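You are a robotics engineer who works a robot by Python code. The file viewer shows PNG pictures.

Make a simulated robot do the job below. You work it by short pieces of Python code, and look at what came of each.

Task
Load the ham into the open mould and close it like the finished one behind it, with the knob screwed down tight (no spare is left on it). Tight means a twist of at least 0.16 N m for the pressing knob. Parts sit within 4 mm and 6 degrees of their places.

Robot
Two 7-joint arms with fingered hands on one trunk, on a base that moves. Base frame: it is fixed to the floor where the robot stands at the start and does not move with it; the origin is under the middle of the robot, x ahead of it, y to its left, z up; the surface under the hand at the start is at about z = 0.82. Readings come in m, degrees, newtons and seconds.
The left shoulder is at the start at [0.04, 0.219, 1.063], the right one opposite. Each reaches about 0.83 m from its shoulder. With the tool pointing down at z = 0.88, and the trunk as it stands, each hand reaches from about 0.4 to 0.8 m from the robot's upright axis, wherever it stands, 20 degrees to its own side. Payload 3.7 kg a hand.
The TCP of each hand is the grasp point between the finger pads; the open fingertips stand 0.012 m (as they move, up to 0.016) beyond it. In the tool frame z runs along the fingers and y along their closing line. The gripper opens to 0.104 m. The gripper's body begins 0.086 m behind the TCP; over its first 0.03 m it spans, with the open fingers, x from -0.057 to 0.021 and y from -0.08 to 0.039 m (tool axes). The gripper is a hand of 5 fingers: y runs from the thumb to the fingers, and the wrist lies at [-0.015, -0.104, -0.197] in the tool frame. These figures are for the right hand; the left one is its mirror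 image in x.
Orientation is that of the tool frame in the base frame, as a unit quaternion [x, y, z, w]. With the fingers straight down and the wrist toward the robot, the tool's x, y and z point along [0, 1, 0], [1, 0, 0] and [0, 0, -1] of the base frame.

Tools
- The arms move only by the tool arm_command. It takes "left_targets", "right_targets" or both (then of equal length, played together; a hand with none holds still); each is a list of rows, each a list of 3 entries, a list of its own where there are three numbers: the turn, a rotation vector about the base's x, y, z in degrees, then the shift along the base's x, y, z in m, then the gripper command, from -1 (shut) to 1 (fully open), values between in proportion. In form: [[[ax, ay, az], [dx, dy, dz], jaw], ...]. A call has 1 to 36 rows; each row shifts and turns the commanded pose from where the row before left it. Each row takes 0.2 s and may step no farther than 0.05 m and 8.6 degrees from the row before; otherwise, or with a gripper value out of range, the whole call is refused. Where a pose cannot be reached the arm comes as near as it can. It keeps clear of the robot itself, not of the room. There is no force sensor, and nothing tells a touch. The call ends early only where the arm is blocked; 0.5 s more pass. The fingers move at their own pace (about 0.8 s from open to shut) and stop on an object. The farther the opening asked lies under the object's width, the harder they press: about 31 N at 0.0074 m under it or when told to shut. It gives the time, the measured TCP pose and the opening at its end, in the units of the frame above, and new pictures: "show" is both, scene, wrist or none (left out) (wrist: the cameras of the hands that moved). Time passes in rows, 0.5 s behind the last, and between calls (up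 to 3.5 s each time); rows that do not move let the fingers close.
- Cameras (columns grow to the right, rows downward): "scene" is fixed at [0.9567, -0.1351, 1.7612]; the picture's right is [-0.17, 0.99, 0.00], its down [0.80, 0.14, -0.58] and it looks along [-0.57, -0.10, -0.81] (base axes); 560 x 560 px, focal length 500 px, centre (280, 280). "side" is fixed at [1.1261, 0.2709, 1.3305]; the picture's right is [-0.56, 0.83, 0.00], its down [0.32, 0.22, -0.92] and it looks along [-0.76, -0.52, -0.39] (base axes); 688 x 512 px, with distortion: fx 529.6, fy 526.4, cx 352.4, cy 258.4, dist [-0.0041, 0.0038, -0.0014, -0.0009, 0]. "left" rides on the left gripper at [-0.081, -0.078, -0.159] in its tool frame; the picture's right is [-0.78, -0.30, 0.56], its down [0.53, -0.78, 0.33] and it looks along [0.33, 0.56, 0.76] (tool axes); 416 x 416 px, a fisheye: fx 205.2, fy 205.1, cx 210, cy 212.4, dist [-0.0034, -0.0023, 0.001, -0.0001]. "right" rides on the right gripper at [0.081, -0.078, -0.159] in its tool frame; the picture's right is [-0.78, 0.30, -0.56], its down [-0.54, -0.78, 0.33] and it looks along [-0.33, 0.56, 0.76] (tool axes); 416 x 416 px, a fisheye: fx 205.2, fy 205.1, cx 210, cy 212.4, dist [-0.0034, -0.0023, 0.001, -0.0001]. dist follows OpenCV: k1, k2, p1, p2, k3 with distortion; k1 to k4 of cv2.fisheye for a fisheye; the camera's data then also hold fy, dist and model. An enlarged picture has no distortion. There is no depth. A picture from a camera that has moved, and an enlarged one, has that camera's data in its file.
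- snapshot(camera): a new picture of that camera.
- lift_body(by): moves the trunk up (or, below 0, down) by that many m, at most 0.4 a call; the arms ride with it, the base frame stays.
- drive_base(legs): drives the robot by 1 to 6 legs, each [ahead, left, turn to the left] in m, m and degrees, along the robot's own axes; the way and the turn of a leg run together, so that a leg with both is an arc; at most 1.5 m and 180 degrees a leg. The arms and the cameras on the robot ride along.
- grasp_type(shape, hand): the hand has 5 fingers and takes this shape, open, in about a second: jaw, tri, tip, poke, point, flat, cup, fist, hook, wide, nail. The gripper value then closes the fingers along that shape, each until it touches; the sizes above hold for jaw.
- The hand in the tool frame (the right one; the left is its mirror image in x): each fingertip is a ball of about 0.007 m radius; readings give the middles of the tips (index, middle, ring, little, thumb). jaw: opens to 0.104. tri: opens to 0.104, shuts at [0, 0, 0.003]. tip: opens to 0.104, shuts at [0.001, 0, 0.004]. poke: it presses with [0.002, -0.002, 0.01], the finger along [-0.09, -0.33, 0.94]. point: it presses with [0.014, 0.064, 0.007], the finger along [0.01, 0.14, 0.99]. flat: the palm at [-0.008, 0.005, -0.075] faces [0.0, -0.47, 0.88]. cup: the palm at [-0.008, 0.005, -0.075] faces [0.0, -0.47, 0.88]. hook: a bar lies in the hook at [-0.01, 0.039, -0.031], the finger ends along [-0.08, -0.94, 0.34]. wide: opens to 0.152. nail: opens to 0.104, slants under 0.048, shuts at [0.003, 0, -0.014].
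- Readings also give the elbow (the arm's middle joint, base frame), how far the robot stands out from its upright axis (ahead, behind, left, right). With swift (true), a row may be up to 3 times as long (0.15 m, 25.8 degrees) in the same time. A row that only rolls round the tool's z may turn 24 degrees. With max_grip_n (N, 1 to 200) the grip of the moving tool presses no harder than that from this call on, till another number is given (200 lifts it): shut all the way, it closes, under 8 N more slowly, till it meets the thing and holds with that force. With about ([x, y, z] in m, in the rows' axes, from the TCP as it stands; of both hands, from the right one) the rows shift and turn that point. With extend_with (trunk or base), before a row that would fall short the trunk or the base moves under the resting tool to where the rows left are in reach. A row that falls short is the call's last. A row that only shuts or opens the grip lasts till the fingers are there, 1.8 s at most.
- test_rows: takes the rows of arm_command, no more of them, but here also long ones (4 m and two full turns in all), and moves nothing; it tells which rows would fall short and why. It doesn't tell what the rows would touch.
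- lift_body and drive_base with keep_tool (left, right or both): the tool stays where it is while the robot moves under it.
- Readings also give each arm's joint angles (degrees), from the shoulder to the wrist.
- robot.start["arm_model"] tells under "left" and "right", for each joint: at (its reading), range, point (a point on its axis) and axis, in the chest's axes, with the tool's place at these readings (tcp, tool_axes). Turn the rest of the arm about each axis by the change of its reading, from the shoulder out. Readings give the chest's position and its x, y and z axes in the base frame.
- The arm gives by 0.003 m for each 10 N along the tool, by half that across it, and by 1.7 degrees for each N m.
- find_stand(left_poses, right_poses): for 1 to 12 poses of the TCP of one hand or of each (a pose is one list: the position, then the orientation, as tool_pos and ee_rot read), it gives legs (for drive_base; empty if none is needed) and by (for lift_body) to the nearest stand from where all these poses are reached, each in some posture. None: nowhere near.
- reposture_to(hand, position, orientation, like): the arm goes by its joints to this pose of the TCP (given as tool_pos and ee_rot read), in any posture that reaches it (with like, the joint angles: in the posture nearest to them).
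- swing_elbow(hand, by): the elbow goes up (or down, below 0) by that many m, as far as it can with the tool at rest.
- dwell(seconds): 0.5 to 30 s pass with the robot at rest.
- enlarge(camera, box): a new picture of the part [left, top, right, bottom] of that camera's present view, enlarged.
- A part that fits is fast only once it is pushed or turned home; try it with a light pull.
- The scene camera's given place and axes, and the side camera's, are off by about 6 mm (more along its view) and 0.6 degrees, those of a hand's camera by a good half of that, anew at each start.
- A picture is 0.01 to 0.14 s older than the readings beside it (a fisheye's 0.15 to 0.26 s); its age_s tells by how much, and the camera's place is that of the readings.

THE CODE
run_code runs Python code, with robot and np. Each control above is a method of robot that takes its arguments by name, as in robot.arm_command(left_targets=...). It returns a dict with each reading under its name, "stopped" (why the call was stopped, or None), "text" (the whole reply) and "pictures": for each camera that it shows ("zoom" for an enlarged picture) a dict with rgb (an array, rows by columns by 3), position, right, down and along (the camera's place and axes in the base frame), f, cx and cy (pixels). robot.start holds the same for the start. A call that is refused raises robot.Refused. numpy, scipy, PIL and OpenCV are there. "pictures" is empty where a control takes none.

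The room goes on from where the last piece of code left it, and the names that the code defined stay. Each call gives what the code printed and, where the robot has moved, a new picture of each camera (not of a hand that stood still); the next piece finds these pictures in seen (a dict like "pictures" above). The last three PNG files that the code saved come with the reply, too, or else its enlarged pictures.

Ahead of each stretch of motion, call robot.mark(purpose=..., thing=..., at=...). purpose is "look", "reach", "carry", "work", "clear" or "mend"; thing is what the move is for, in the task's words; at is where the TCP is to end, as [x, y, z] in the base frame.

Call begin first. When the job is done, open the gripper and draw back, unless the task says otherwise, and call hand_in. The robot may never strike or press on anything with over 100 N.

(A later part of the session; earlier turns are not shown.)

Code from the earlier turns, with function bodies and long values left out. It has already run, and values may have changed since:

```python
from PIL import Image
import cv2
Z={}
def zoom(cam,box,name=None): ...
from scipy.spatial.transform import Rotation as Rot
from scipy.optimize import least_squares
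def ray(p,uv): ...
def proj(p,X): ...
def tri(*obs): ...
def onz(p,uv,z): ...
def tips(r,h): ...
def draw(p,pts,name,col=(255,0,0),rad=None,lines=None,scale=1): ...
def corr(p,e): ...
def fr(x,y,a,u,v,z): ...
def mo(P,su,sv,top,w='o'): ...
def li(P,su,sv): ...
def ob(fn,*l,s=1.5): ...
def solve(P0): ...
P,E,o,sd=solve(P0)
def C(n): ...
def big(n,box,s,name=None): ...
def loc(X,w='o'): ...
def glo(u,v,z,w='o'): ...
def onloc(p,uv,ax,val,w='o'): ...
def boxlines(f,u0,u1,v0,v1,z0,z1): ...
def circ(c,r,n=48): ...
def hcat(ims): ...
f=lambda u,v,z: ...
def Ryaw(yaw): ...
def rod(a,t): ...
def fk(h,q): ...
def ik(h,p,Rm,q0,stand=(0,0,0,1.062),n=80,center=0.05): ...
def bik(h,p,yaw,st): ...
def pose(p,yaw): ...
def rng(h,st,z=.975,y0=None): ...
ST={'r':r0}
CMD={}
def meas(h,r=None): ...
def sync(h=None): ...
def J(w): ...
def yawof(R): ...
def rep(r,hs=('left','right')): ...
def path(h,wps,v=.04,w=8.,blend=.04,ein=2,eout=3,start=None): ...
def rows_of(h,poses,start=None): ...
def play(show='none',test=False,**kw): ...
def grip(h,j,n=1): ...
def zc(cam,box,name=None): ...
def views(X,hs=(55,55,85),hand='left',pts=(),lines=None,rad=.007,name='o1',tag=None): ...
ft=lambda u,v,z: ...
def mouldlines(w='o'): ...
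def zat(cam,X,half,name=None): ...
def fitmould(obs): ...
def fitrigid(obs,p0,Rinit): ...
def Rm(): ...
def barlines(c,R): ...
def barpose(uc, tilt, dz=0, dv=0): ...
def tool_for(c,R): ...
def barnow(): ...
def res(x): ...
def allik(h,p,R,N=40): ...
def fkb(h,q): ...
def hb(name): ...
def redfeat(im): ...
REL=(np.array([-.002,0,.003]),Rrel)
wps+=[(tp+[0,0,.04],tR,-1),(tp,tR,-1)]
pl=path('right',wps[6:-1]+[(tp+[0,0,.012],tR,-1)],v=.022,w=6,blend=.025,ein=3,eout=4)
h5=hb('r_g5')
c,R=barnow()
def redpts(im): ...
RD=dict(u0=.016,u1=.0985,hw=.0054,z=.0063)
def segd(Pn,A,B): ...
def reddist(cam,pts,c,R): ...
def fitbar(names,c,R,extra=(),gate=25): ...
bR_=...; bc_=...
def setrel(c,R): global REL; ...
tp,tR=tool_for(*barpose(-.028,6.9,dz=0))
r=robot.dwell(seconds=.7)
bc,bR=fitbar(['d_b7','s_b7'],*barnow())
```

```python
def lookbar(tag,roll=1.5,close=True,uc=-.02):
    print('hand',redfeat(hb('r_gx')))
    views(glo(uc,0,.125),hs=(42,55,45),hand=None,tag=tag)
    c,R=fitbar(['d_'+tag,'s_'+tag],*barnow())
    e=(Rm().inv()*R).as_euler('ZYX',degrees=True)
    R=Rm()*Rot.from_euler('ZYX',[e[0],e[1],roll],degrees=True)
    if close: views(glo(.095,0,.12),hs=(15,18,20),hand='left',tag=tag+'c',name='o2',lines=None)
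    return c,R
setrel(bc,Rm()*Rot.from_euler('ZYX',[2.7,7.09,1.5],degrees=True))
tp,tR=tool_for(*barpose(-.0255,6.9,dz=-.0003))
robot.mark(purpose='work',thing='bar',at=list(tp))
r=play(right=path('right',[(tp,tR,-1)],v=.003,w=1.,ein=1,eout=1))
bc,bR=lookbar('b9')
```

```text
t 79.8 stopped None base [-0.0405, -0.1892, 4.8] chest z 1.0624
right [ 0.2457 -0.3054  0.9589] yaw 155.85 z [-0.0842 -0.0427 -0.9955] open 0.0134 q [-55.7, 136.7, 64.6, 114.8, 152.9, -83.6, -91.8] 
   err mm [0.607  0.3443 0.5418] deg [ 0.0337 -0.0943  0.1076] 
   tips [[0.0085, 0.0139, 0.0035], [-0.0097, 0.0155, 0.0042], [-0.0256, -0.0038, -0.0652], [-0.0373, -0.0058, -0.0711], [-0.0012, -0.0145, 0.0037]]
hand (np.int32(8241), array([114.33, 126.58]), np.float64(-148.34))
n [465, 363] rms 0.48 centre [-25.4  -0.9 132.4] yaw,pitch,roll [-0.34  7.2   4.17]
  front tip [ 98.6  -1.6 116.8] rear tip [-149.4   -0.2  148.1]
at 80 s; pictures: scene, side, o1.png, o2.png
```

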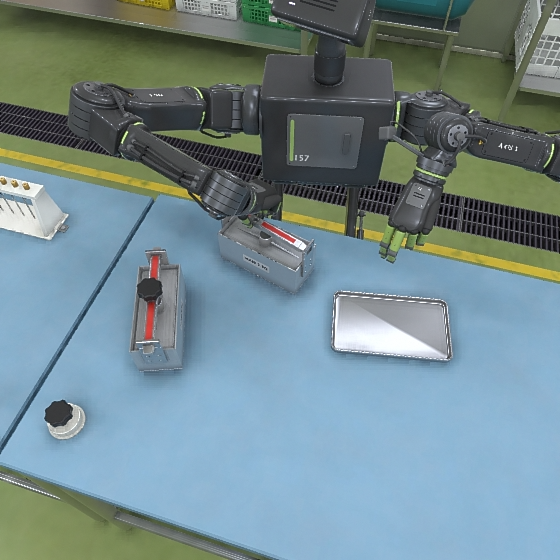

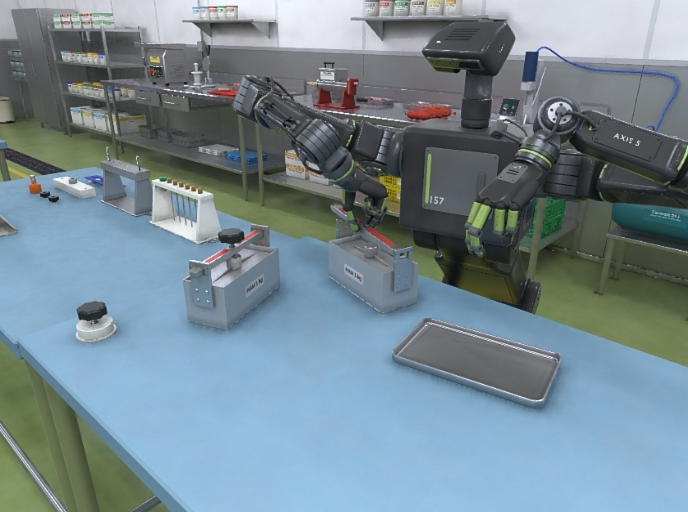

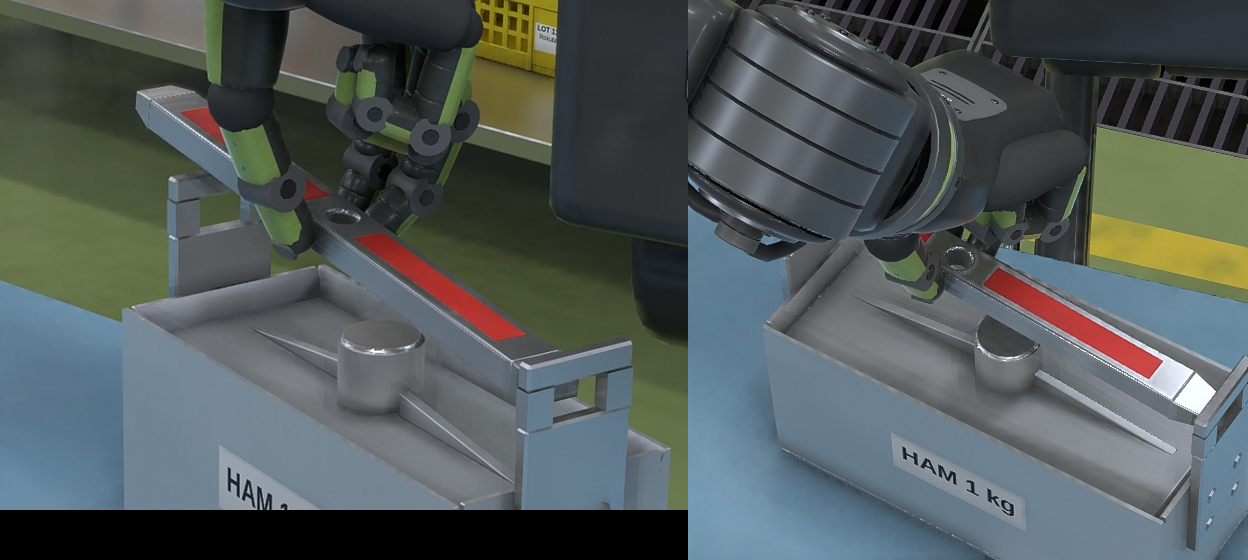

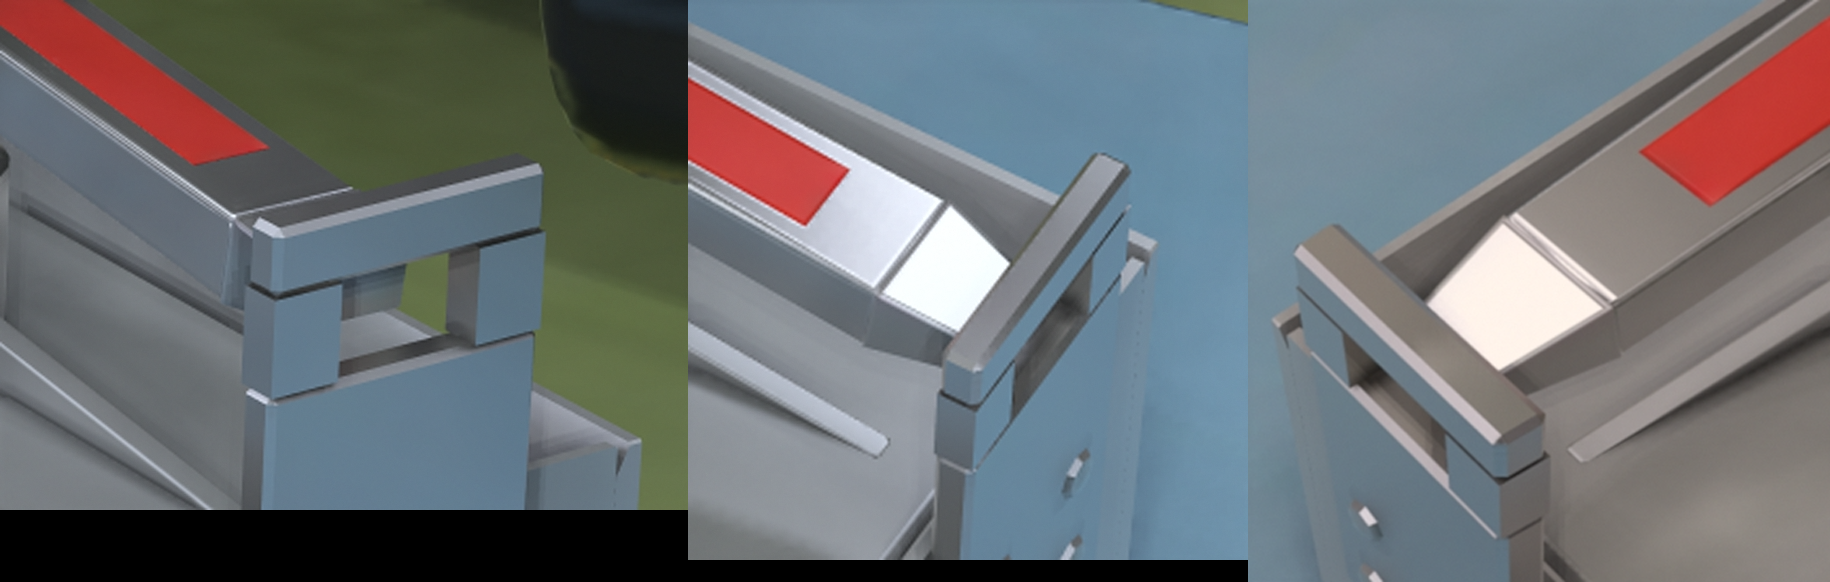

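```python
e=(Rm().inv()*bR).as_euler('ZYX',degrees=True)
setrel(bc,Rm()*Rot.from_euler('ZYX',[e[0],e[1],0],degrees=True))
seq=[tool_for(*barpose(u,6.9,dz=-.0002)) for u in (-.0245,-.022,-.018,-.014,-.010,-.006,-.002,.001)]
robot.mark(purpose='work',thing='bar',at=list(seq[-1][0]))
r=play(right=[(a,b,-1) for a,b in seq])
bc,bR=lookbar('b10',roll=0,uc=0)
```

```text
t 81.8 stopped None base [-0.0406, -0.1893, 4.8] chest z 1.0629
right [ 0.2536 -0.2841  0.956 ] yaw 156.18 z [-0.0835 -0.0402 -0.9957] open 0.0135 q [-57.2, 141.2, 65.4, 111.9, 153.6, -82.1, -91.9] 
   err mm [-0.5956 -3.1101  0.4122] deg [-0.069  -0.0069  0.0807] 
   tips [[0.0087, 0.0143, 0.0038], [-0.0074, 0.0145, 0.0033], [-0.0256, -0.0038, -0.0652], [-0.0373, -0.0058, -0.0711], [0.0018, -0.0154, 0.0035]]
hand (np.int32(8358), array([109.56, 120.87]), np.float64(-147.12))
n [474, 359] rms 0.51 centre [ -5.7   0.8 129.8] yaw,pitch,roll [-1.13  6.77  5.05]
  front tip [118.4  -1.7 115.1] rear tip [-129.8    3.2  144.6]
at 82 s; pictures: scene, right, side, o1.png, o2.png
```

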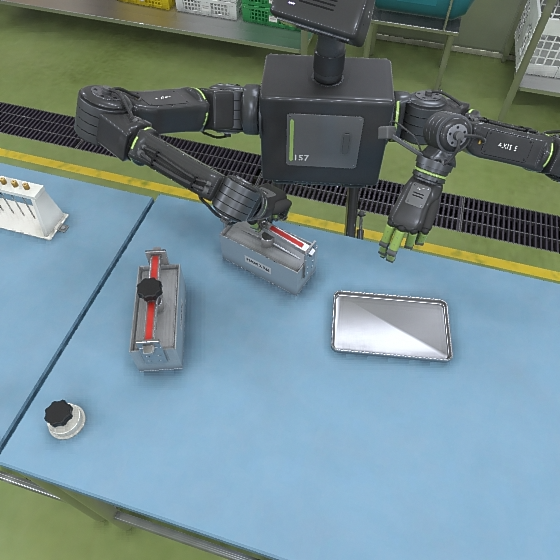

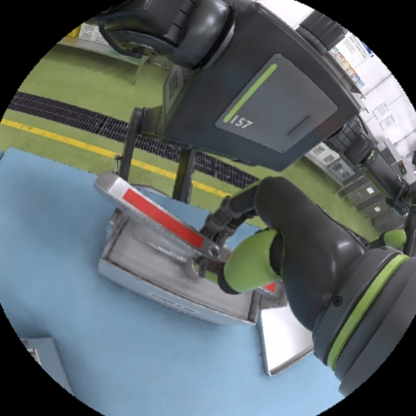

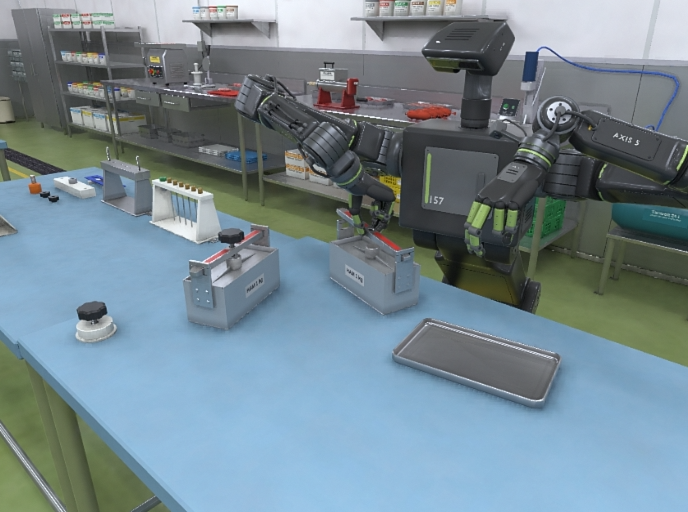

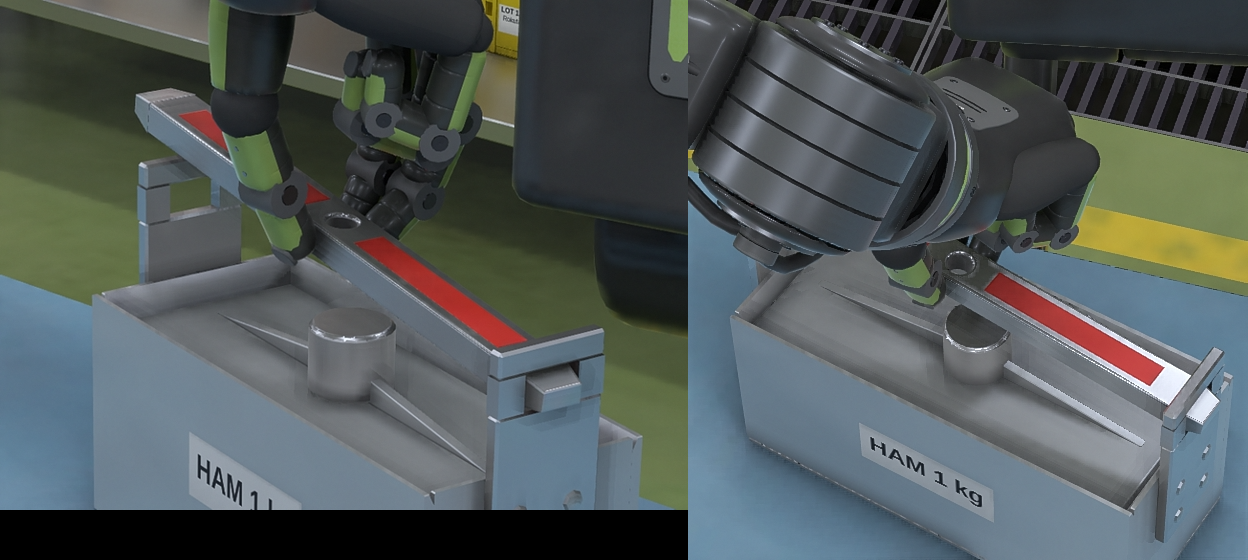

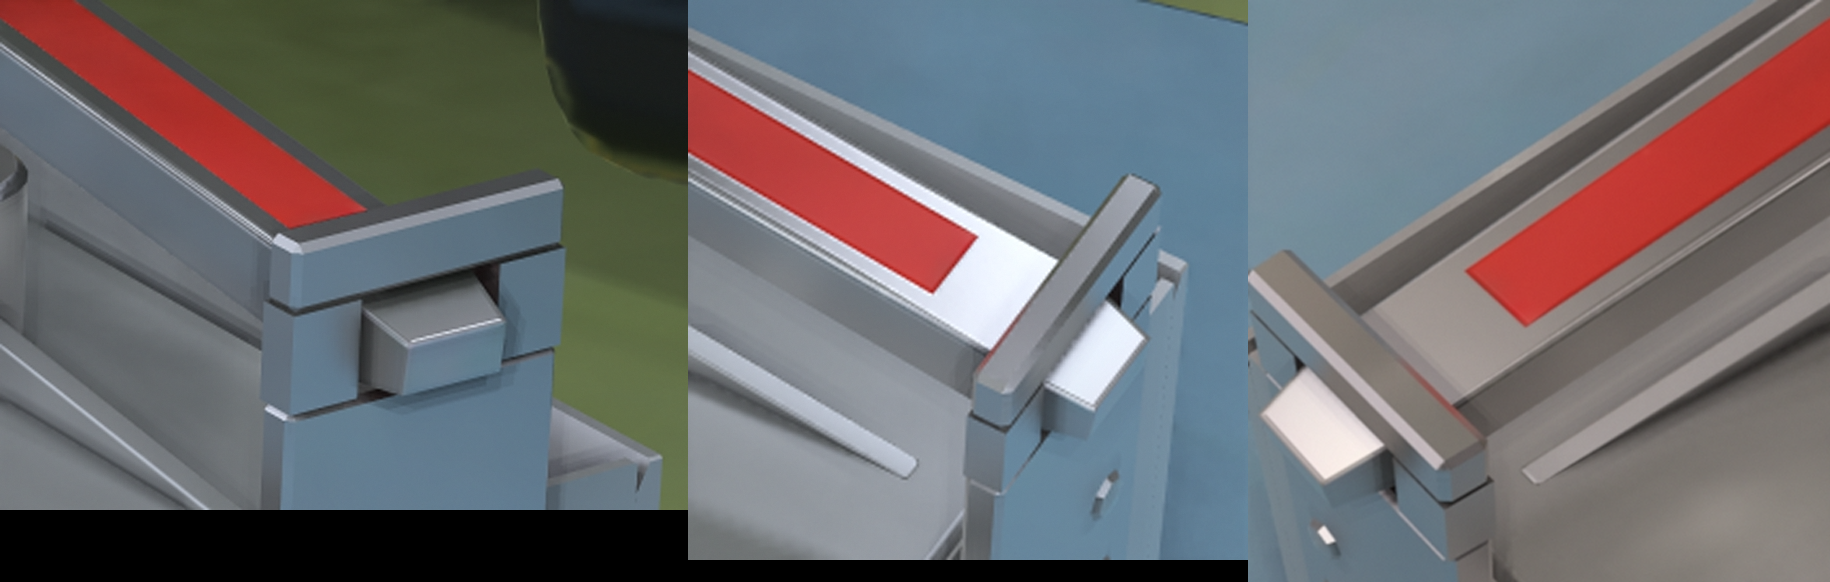

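```python
def shift(n0,n1,X,half=14):
    # image shift of the patch around X between two zooms (any boxes), in n1's pixels
    a,b=C(n0),C(n1);pa,pb=proj(a,X),proj(b,X);s=b['f']/a['f']
    def patch(p,c,sc,h):
        M=np.array([[1/sc,0,c[0]-.5-h/sc],[0,1/sc,c[1]-.5-h/sc]])
        return cv2.warpAffine(cv2.cvtColor(p['rgb'],cv2.COLOR_RGB2GRAY).astype(np.float32),M,(2*h+1,2*h+1),flags=cv2.INTER_CUBIC|cv2.WARP_INVERSE_MAP,borderMode=cv2.BORDER_REPLICATE)
    A=patch(a,pa,s,half);B=patch(b,pb,1,half+40)
    m=cv2.matchTemplate(B,A,cv2.TM_CCOEFF_NORMED);y,x=np.unravel_index(m.argmax(),m.shape)
    sub=lambda l,c,r:.5*(l-r)/(l-2*c+r)
    if 0<x<80 and 0<y<80: return np.array([x-40+sub(*m[y,x-1:x+2]),y-40+sub(*m[y-1:y+2,x])]),m.max()
    return np.zeros(2),0
PM3=dict(P)   # the mould as it stood in s_m3 and d_m3
FEAT=[(-.1016,-.0435,.088),(-.1016,-.0435,.001),(.1016,-.0435,.088),(.1016,-.0435,.001),(.1016,.0435,.088),(.107,-.01,.072),(.107,.01,.072),(.107,-.01,.056),(.107,.01,.056),(-.02,-.0435,.05),(.02,-.0435,.05),(.105,-.021,.1325),(.105,.021,.1325),(-.104,-.021,.1325)]
def trackmould(tag,apply=True,verbose=False):
    ob=[]
    for c in 'sd':
        n0,n1=c+'_m3',c+'_'+tag;H,W=Z[n1]['rgb'].shape[:2]
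        for q in FEAT:
            X=fr(PM3['ox'],PM3['oy'],PM3['oa'],q[0],q[1],q[2]+P['z0']);pb=proj(C(n1),X)
            if not(10<pb[0]<W-25 and 10<pb[1]<H-25): continue
            d,sc_=shift(n0,n1,X)
            if sc_>.8: ob.append((n1,q,pb+d))
    def res(x): return np.concatenate([proj(C(n),fr(*x,q[0],q[1],q[2]+P['z0']))-uv for n,q,uv in ob])
    o=least_squares(res,[P['ox'],P['oy'],P['oa']],loss='cauchy',f_scale=.7,x_scale=[.001,.001,.01])
    old=np.array([P['ox'],P['oy'],P['z0']]);d=loc(np.r_[o.x[:2],P['z0']])
    print('mould n',len(ob),'med res %.2f'%np.median(np.abs(o.fun)),'moved u,v mm',(d[:2]*1000).round(2),'deg %.2f'%np.degrees(o.x[2]-P['oa']),o.x)
    if verbose: print(o.fun.round(1))
    if apply: P['ox'],P['oy'],P['oa']=o.x
trackmould('b9',False)
trackmould('b10',True,True)
bc,bR=fitbar(['d_b10','s_b10'],bc,bR)
bR=Rm()*Rot.from_euler('ZYX',[*(Rm().inv()*bR).as_euler('ZYX',degrees=True)[:2],0],degrees=True)
print('shoulder',loc(bc+bR.apply([.111,0,0]))*1000)
for n in ('d_b10c','s_b10c'):
    print(n)
print('slot',[onloc(C('d_b10c'),uv,0,.107).round(1) for uv in ((362,301),(500,265),(359,396),(498,358))])
print('tip',[onloc(C('d_b10c'),uv,0,loc(bc+bR.apply([.125,0,0]))[0]).round(1) for uv in ((409,345),(504,321),(406,394),(499,371))])
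```

```text
mould n 10 med res 0.13 moved u,v mm [-0.06 -0.08] deg 0.03 [ 0.2544 -0.2768  1.1856]
mould n 14 med res 0.22 moved u,v mm [ 5.21 -0.92] deg -0.18 [ 0.2571 -0.2722  1.1819]
[  0.5   0.2  -0.3   0.1   2.  -27.9   2.2 -28.   -0.2   0.1  -0.3   0.1  -0.4   0.   -0.1   0.   -0.3   0.   -0.2  -0.1   0.4   0.   -0.    0.1   0.3  -0.2
   0.3  -0.1]
n [474, 359] rms 0.51 centre [-11.    1.7 129.8] yaw,pitch,roll [-0.95  6.77  5.05]
  front tip [113.2  -0.4 115.1] rear tip [-135.1    3.7  144.6]
shoulder [ 99.255   -0.1644 116.763 ]
d_b10c
s_b10c
slot [array([107. , -11. , 123.1]), array([107. ,  10.5, 123.1]), array([107. , -10.8, 110.4]), array([107. ,  11. , 110.5])]
tip [array([113.2,  -8.4, 118.9]), array([113.2,   6.4, 118.7]), array([113.2,  -8.4, 112.4]), array([113.2,   6. , 112.1])]
at 82 s; pictures: none, as the robot has not moved
```

```python
def mv(du=0,dv=0,dz=0,dyaw=0,dp=0,dr=0,n=1,pitch=6.8,start=None):
    # shift along the bar's line, across and up; turns about the bar's middle
    p,R=start or CMD['right'];c=p+R.apply(REL[0])
    d=Rm().apply([du*np.cos(np.radians(pitch)),dv,dz-du*np.sin(np.radians(pitch))])
    rv=Rm().apply(np.radians([dr,dp,dyaw]));out=[]
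    for k in range(1,n+1):
        R2=Rot.from_rotvec(rv*k/n)*R;out.append((c+d*k/n-R2.apply(REL[0]),R2,-1))
    return out
ps=mv(du=-.0065,dv=-.0008,dyaw=.2,n=3)
robot.mark(purpose='mend',thing='bar',at=list(ps[-1][0]))
r=play(right=ps)
def look2(tag,uc=0):
    global bc,bR
    print('hand',redfeat(hb('r_gx')))
    views(glo(uc,0,.115),hs=(44,57,45),hand=None,tag=tag)
    trackmould(tag)
    bc,bR=fitbar(['d_'+tag,'s_'+tag],*barnow())
    e=(Rm().inv()*bR).as_euler('ZYX',degrees=True)
    bR=Rm()*Rot.from_euler('ZYX',[e[0],e[1],0],degrees=True)
    a=loc(bc);d=loc(bc+bR.apply([1,0,0]))-a
    print('  axis at left slot',((a+d*(.1043-a[0])/d[0])*1000).round(2),'at right slot',((a+d*(-.1043-a[0])/d[0])*1000).round(2))
    views(glo(.1,0,.12),hs=(13,16,18),hand='left',tag=tag+'c',name='o2',lines=None)
look2('b11')
```

```text
t 82.6 stopped None base [-0.0405, -0.1891, 4.8] chest z 1.062
right [ 0.2542 -0.2855  0.9572] yaw 156.17 z [-0.0863 -0.0396 -0.9955] open 0.0135 q [-57.0, 140.5, 65.3, 112.1, 153.6, -82.6, -92.1] 
   err mm [1.6933 1.7672 0.8426] deg [-0.0359  0.1515 -0.1238] 
   tips [[0.0087, 0.0143, 0.0038], [-0.0074, 0.0145, 0.0033], [-0.0256, -0.0038, -0.0652], [-0.0373, -0.0058, -0.0711], [0.0007, -0.0148, 0.0036]]
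hand (np.int32(8412), array([111.42, 122.47]), np.float64(-147.26))
mould n 18 med res 0.09 moved u,v mm [0.12 0.04] deg 0.03 [ 0.2571 -0.2721  1.1824]
n [461, 353] rms 0.48 centre [-11.6  -0.1 130.9] yaw,pitch,roll [-0.11  7.09  5.23]
  front tip [112.5  -0.4 115.4] rear tip [-135.6    0.1  146.3]
  axis at left slot [104.3   -0.35 116.45] at right slot [-104.3     0.07  142.38]
at 83 s; pictures: scene, side, o1.png, o2.png
```

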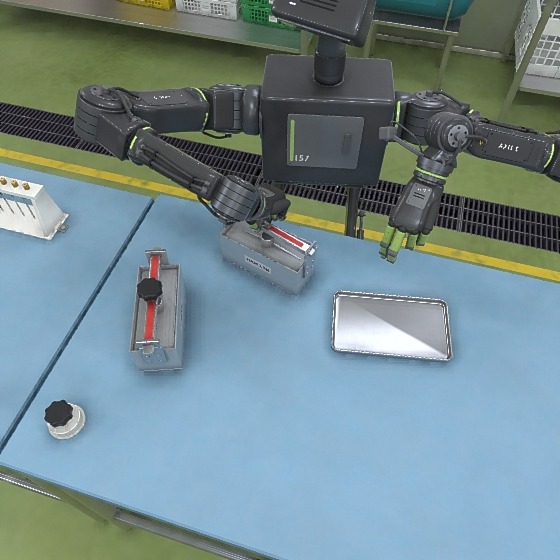

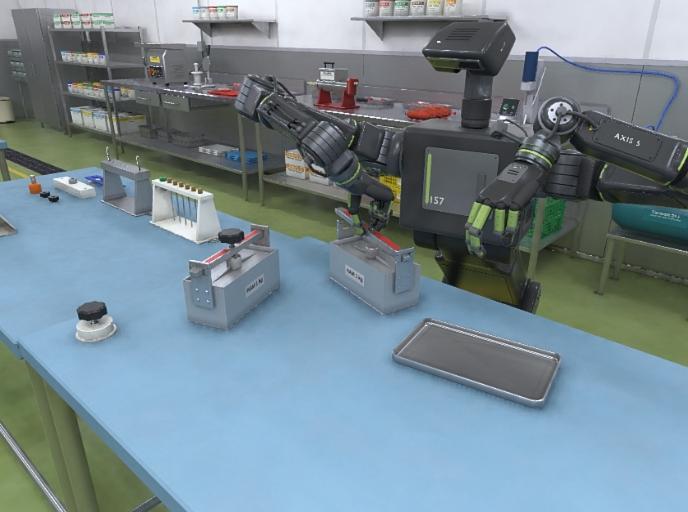

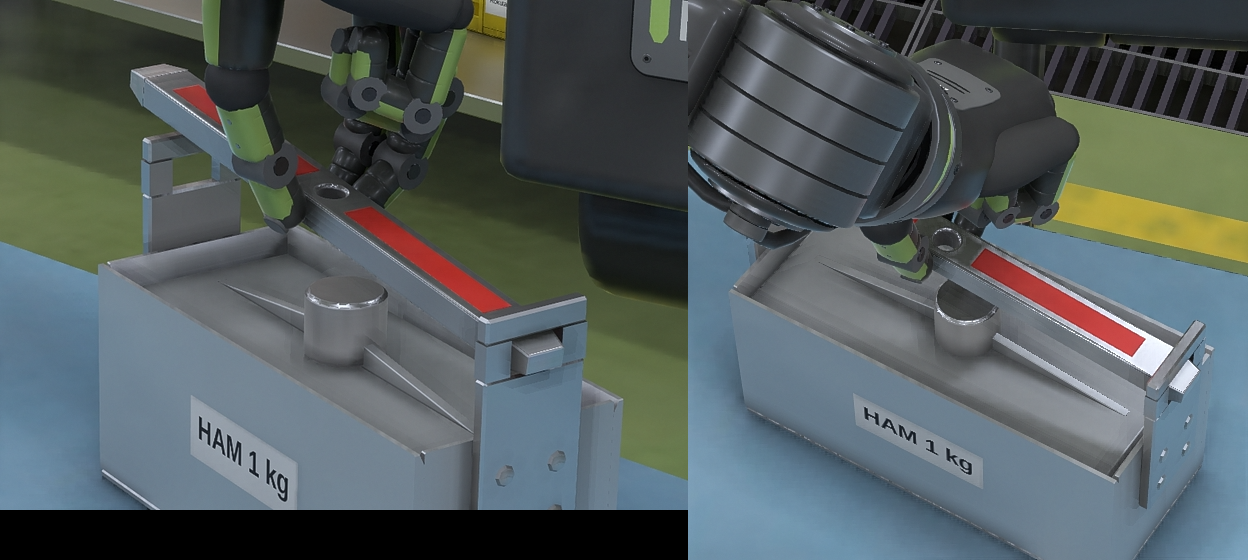

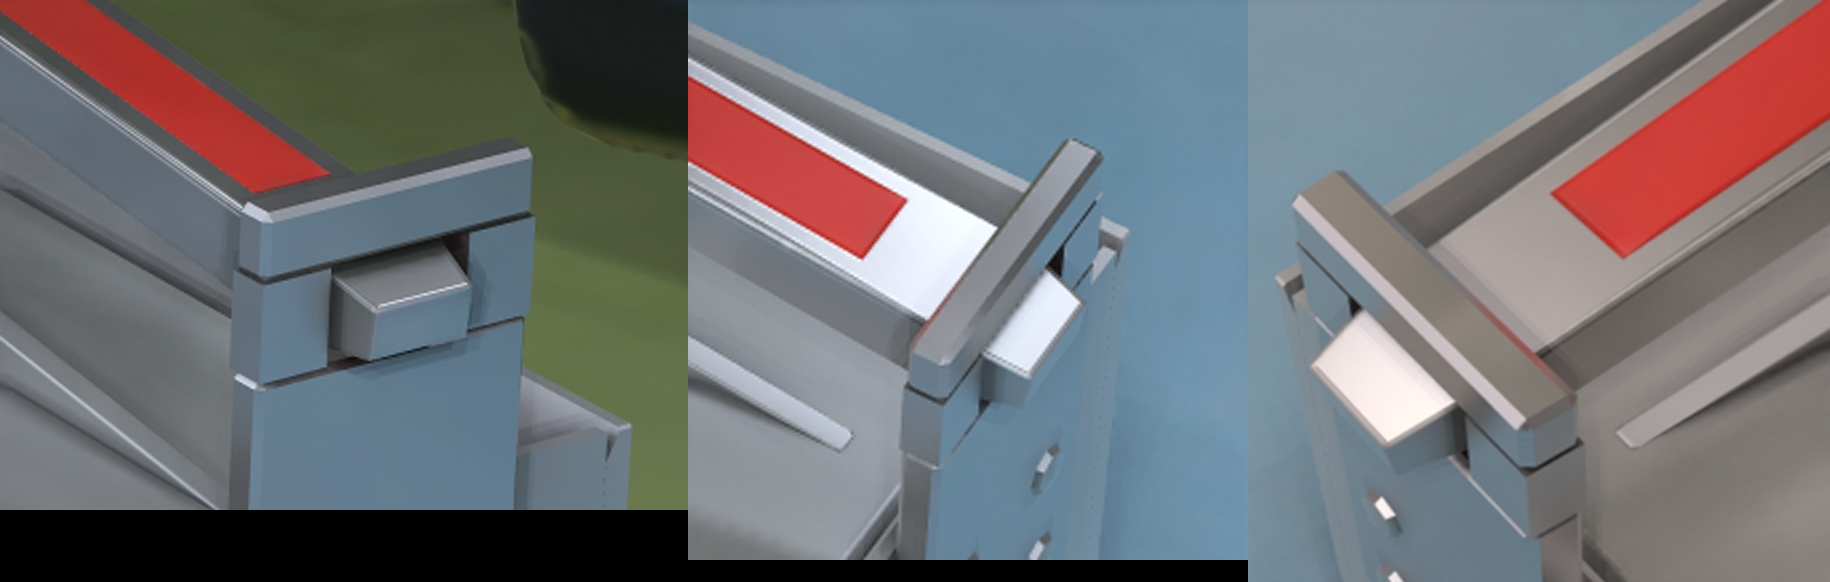

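```python
def crop(n,box,s):
    im=np.array(Image.fromarray(Z[n]['rgb']).crop(box).resize(((box[2]-box[0])*s,(box[3]-box[1])*s),Image.BICUBIC))
    return im
A=crop('d_b11c',(220,130,550,410),3);Image.fromarray(A).save('o1.png')
B=crop('s_b11c',(150,130,450,480),3);Image.fromarray(B).save('o2.png')
Cc=crop('l_b11c',(20,110,300,390),4);Image.fromarray(Cc).save('o3.png')
```

```text
at 83 s; pictures: o1.png, o2.png, o3.png
```

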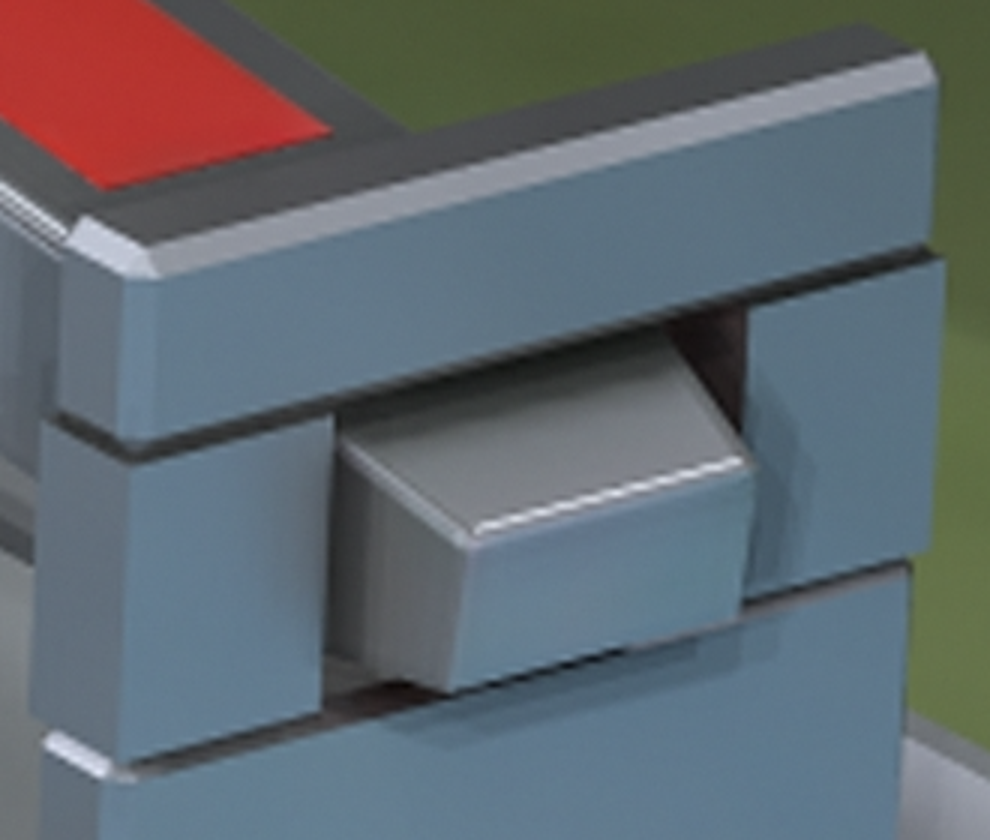

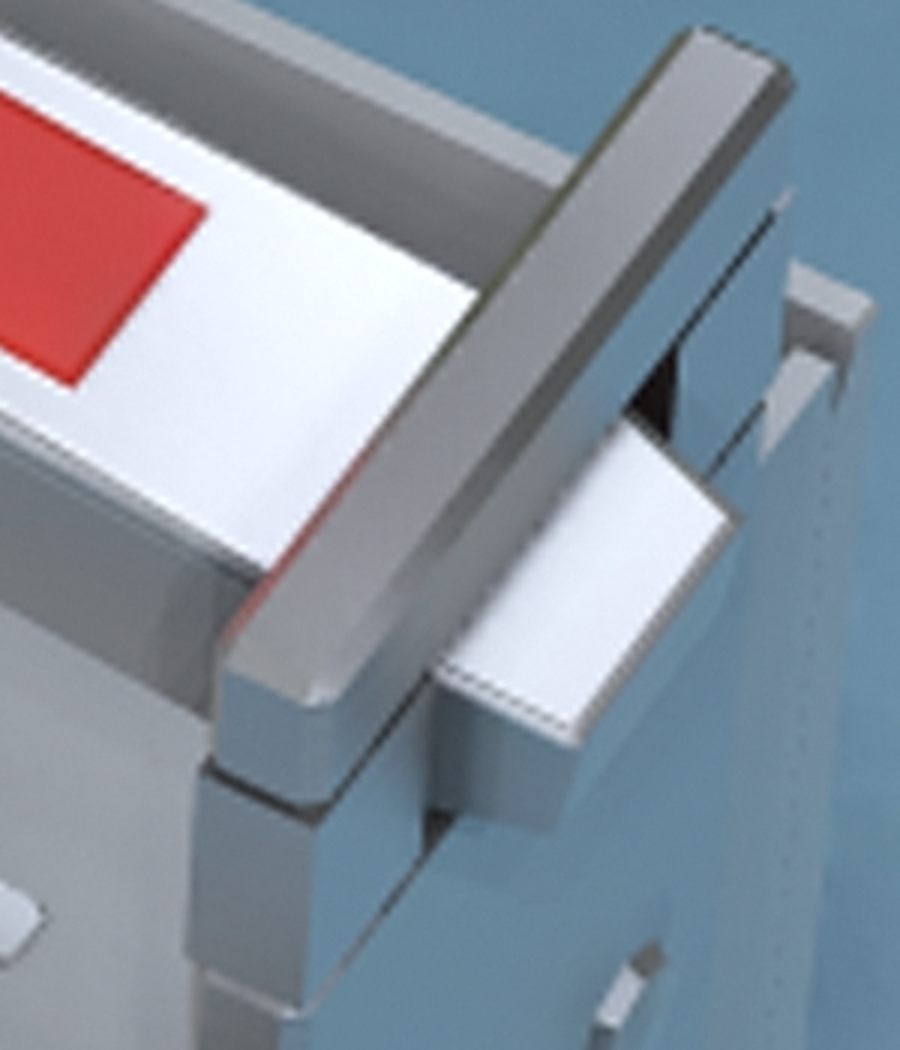

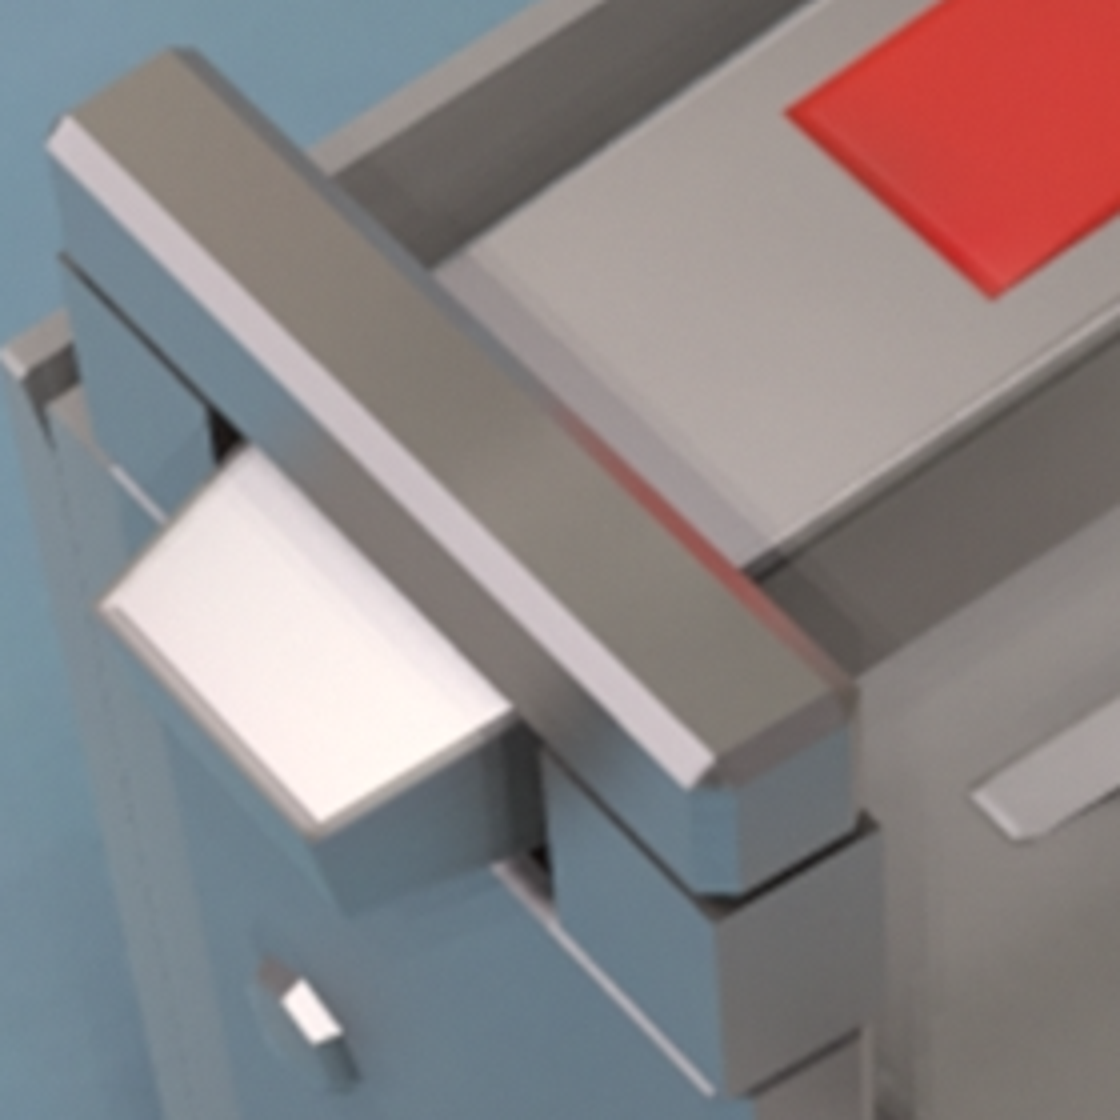

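```python
cv_={'d':lambda p:np.array(p)/3+[220,130],'s':lambda p:np.array(p)/3+[150,130],'l':lambda p:np.array(p)/4+[20,110]}
ear=[('d',(1,-2,1),(128,464)),('d',(1,-2,0),(118,763)),('d',(1,-1,1),(333,415)),('d',(1,-1,0),(322,708)),('d',(1,1,1),(749,309)),('d',(1,2,1),(945,257)),('d',(1,2,0),(930,552)),('d',(0,-2,1),(42,420)),('d',(0,-2,0),(31,712)),
('s',(1,-2,1),(316,826)),('s',(1,-2,0),(303,1008)),('s',(0,-2,1),(201,765)),('s',(0,-2,0),(186,953)),('s',(1,-1,0),(425,855)),('s',(1,1,1),(679,343)),('s',(1,2,1),(796,190)),
('l',(1,2,1),(717,921)),('l',(1,2,0),(727,1105)),('l',(0,2,1),(880,826)),('l',(1,1,1),(541,748)),('l',(1,1,0),(555,912)),('l',(1,-1,1),(207,406)),('l',(1,-2,1),(58,255))]
pts={'t-':[('d',(471,541)),('s',(578,743)),('l',(98,605))],'t+':[('d',(752,467)),('s',(742,516)),('l',(315,840))],'b-':[('d',(452,693)),('s',(555,832))],'b+':[('d',(738,620)),('l',(348,912))],
'r-':[('d',(104,190)),('s',(75,390)),('l',(784,112))],'r+':[('d',(332,131)),('s',(210,210)),('l',(994,301))]}
def res(x):
    th,a,b,h=x[:4];cams={c:corr(Z[c+'_b11c'],E[c]+x[4+6*i:10+6*i]) for i,c in enumerate('dsl')}
    r=[proj(cams[c],glo(.107-(1-q[0])*th,np.sign(q[1])*(a if abs(q[1])==2 else b),.117+(q[2]-.5)*h))-cv_[c](uv) for c,q,uv in ear]
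    for i,(k,l) in enumerate(pts.items()): r+=[proj(cams[c],glo(*x[22+3*i:25+3*i]))-cv_[c](uv) for c,uv in l]
    return np.r_[np.concatenate(r)/.7,x[4:22]/np.tile([.002]*3+[.004]*3,3)]
o=least_squares(res,np.r_[.0055,.021,.0107,.013,np.zeros(18),np.tile([.11,0,.117],6)],x_scale=.001)
print('thick,half width,slot half,slot h',o.x[:4]*1000,'rms',np.sqrt(np.mean(o.fun**2)))
Q={k:o.x[22+3*i:25+3*i]*1000 for i,k in enumerate(pts)}
for k in Q: print(k,Q[k].round(2))
tipc=(Q['t-']+Q['t+']+Q['b-']+Q['b+'])/4;redc=(Q['r-']+Q['r+'])/2;print(tipc,redc)
```

```text
thick,half width,slot half,slot h [ 5.8948 21.0467 10.6609 13.0259] rms 1.213333541217258
t- [113.16  -8.26 119.52]
t+ [113.1    6.46 119.48]
b- [112.2  -8.1 112.5]
b+ [112.54   6.43 112.58]
r- [ 86.69  -6.93 125.38]
r+ [ 86.65   5.05 125.34]
[112.7481  -0.8673 116.0208] [ 86.6701  -0.9386 125.3613]
at 83 s; pictures: none, as the robot has not moved
```

```python
# template tracking of the tip and the red end against the ear, in the three close views
REFT={'tag':'b11','Q':{k:v/1000 for k,v in Q.items()},'cams':{c:corr(Z[c+'_b11c'],E[c]+o.x[4+6*i:10+6*i]) for i,c in enumerate('dsl')},'P':dict(P)}
def tm(A,B,pa,pb,h=11,w=45):
    g=lambda I:cv2.cvtColor(I,cv2.COLOR_RGB2GRAY).astype(np.float32)
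    a=cv2.getRectSubPix(g(A),(2*h+1,2*h+1),(pa[0]-.5,pa[1]-.5));b=cv2.getRectSubPix(g(B),(2*(h+w)+1,)*2,(pb[0]-.5,pb[1]-.5))
    m=cv2.matchTemplate(b,a,cv2.TM_CCOEFF_NORMED);y,x=np.unravel_index(m.argmax(),m.shape)
    if not(0<x<2*w and 0<y<2*w): return pb,0
    sub=lambda l,c,r:.5*(l-r)/(l-2*c+r)
    return pb+np.array([x-w+sub(*m[y,x-1:x+2]),y-w+sub(*m[y-1:y+2,x])]),m.max()
def fine(tag):
    P0_=REFT['P'];g0=lambda q:fr(P0_['ox'],P0_['oy'],P0_['oa'],q[0],q[1],q[2]+P['z0'])
    cams={}
    for i,c in enumerate('dsl'):
        cm=corr(Z[c+'_'+tag+'c'],E[c]+o_ear[4+6*i:10+6*i]);ds=[]
        for q in ((.107,-.021,.1235),(.107,.021,.1235),(.106,-.02,.1325),(.106,.02,.1325)):
            pb=proj(cm,glo(*q));uv,s=tm(Z[c+'_b11c']['rgb'],cm['rgb'],proj(REFT['cams'][c],g0(q)),pb,h=16,w=14)
            if s>.85: ds.append(uv-pb)
        d=np.median(ds,0);cm['cx']+=d[0];cm['cy']+=d[1];cams[c]=cm
    out={}
    for k,l in pts.items():
        if k[0]=='b': continue
        ob=[]
        for c,uv in l:
            u0=cv_[c](uv);pb=proj(cams[c],glo(*REFT['Q'][k])+GUESS)
            uv2,s=tm(Z[c+'_b11c']['rgb'],cams[c]['rgb'],u0,pb,w=25)
            if s>.8: ob.append((cams[c],uv2-u0+proj(REFT['cams'][c],g0(REFT['Q'][k]))))
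        if len(ob)>=2:
            X,e=tri(*ob);out[k]=(loc(X)-REFT['Q'][k])*1000;print(' ',k,'moved',out[k].round(2),e)
    if out:
        d=np.median(list(out.values()),0);t=tipc+d
        print('tip centre',t.round(2),'axis z at inner face %.2f'%(t[2]-.1+(t[0]-101)*np.tan(np.radians((Rm().inv()*bR).as_euler('ZYX',degrees=True)[1]))))
o_ear=o.x.copy();GUESS=np.zeros(3)
ps=mv(du=-.0005,dz=-.001,dp=-.35,dyaw=.48,n=2)
robot.mark(purpose='mend',thing='bar',at=list(ps[-1][0]))
r=play(right=ps)
look2('b12');fine('b12')
```

```text
t 83.5 stopped None base [-0.0405, -0.1892, 4.8] chest z 1.062
right [ 0.2542 -0.2868  0.9579] yaw 156.80 z [-0.0782 -0.0301 -0.9965] open 0.0128 q [-57.0, 140.1, 65.4, 112.4, 153.3, -82.6, -92.7] 
   err mm [1.8495 0.9598 2.514 ] deg [ 0.236  -0.1573 -0.0148] 
   tips [[0.0089, 0.0137, 0.0049], [-0.0078, 0.0141, 0.0035], [-0.0256, -0.0038, -0.0652], [-0.0373, -0.0058, -0.0711], [0.0002, -0.0153, 0.003]]
hand (np.int32(8312), array([110.98, 125.17]), np.float64(-148.25))
mould n 17 med res 0.09 moved u,v mm [-0.01  0.  ] deg -0.00 [ 0.2571 -0.2721  1.1823]
n [475, 356] rms 0.47 centre [-12.8  -0.1 130. ] yaw,pitch,roll [0.88 7.15 3.61]
  front tip [111.2   1.8 114.5] rear tip [-136.8   -2.   145.6]
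  axis at left slot [104.3    1.67 115.35] at right slot [-104.3    -1.55  141.51]
  t- moved [-1.33  2.22 -0.73] [0.1, 0.3, 0.4]
  t+ moved [-1.69  2.26 -1.08] [0.2, 0.3, 0.4]
  r- moved [-1.51  1.6  -0.75] [0.3, 0.5, 0.3]
  r+ moved [-1.62  1.78 -0.89] [0.2, 0.3, 0.5]
tip centre [111.19   1.13 115.2 ] axis z at inner face 116.38
at 83 s; pictures: scene, side, o1.png, o2.png
```

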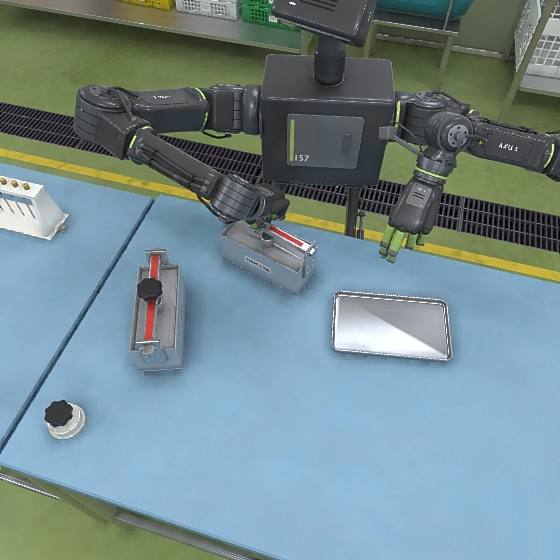

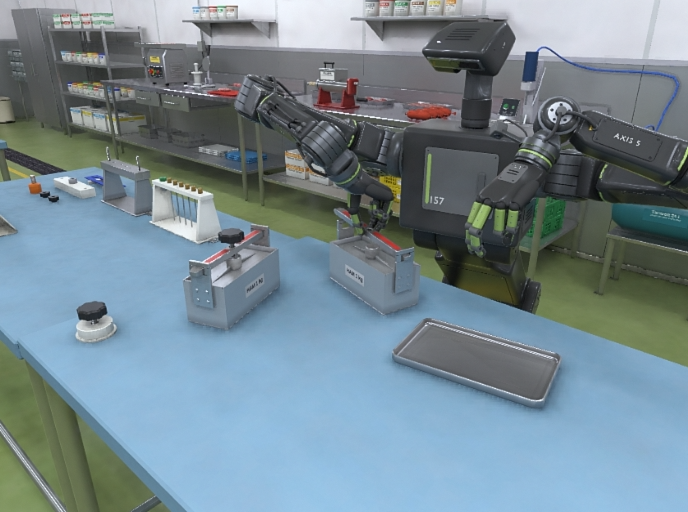

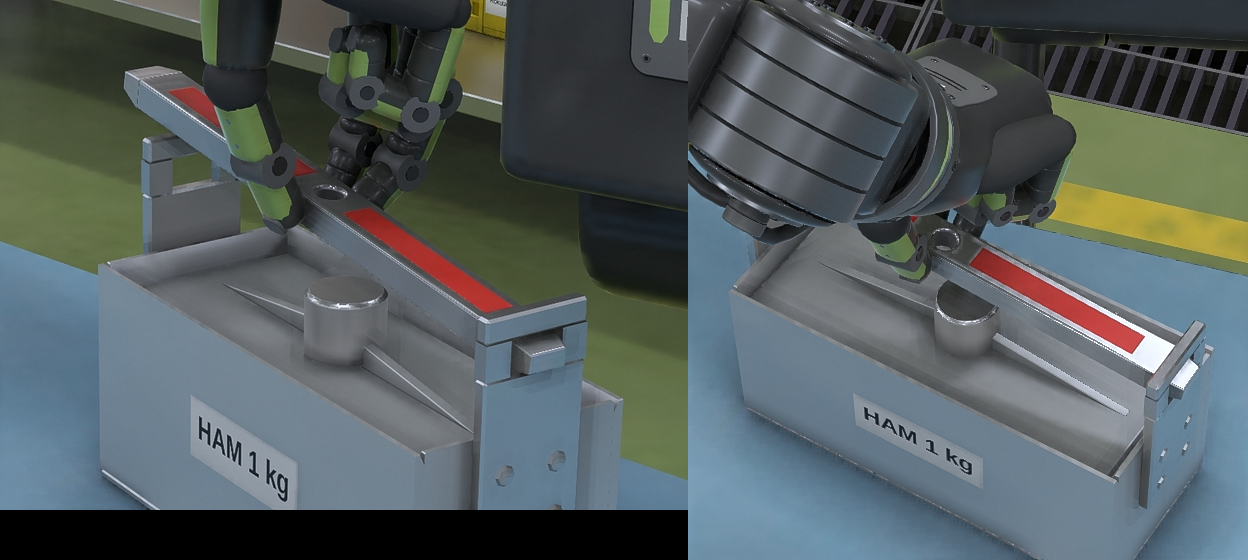

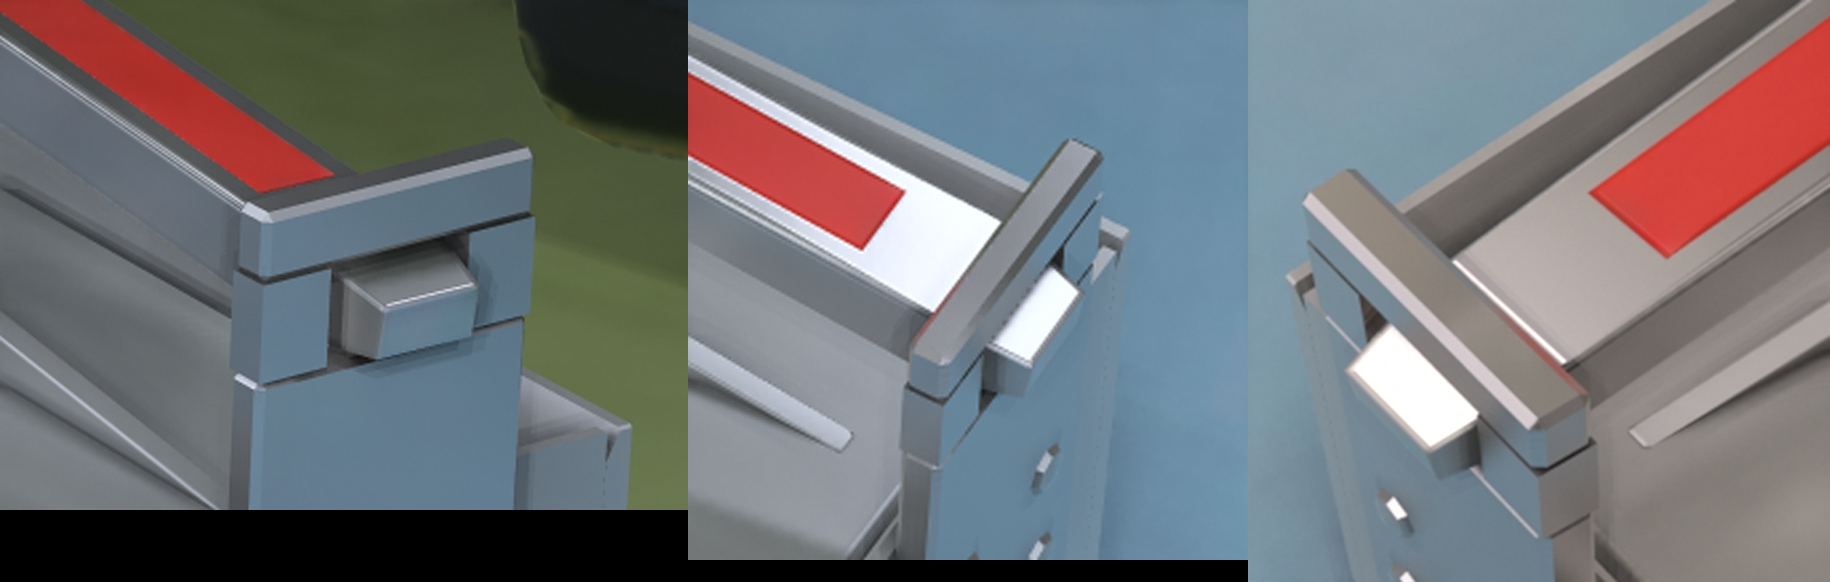

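```python
ps=mv(du=.0008,dp=-.3,dyaw=-.5,n=2)
robot.mark(purpose='work',thing='bar',at=list(ps[-1][0]))
r=play(right=ps)
look2('b13');fine('b13')
```

```text
t 84.3 stopped None base [-0.0406, -0.1893, 4.8] chest z 1.062
right [ 0.2541 -0.2861  0.9548] yaw 156.18 z [-0.0835 -0.033  -0.996 ] open 0.0128 q [-57.0, 140.0, 65.3, 112.4, 153.4, -82.2, -92.4] 
   err mm [ 1.5048  0.9457 -0.4648] deg [-0.2563  0.2389 -0.1158] 
   tips [[0.0089, 0.0137, 0.0049], [-0.0078, 0.0141, 0.0035], [-0.0256, -0.0038, -0.0652], [-0.0373, -0.0058, -0.0711], [0.0002, -0.0153, 0.003]]
hand (np.int32(8307), array([111.13, 125.22]), np.float64(-148.19))
mould n 17 med res 0.11 moved u,v mm [-0.02  0.01] deg 0.00 [ 0.2571 -0.2721  1.1823]
n [470, 355] rms 0.48 centre [-12.2  -0.  129.6] yaw,pitch,roll [0.75 7.04 4.01]
  front tip [111.8   1.6 114.2] rear tip [-136.3   -1.6  144.9]
  axis at left slot [104.3    1.52 115.16] at right slot [-104.3    -1.2   140.93]
  t- moved [-0.91  2.01 -0.96] [0.3, 0.3, 0.6]
  t+ moved [-1.19  2.02 -1.25] [0.3, 0.4, 0.7]
  r- moved [-1.12  1.38 -0.76] [0.4, 0.7, 0.4]
  r+ moved [-1.17  1.66 -1.18] [0.3, 0.4, 0.7]
tip centre [111.6    0.97 114.95] axis z at inner face 116.16
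at 84 s; pictures: scene, side, o1.png, o2.png
```

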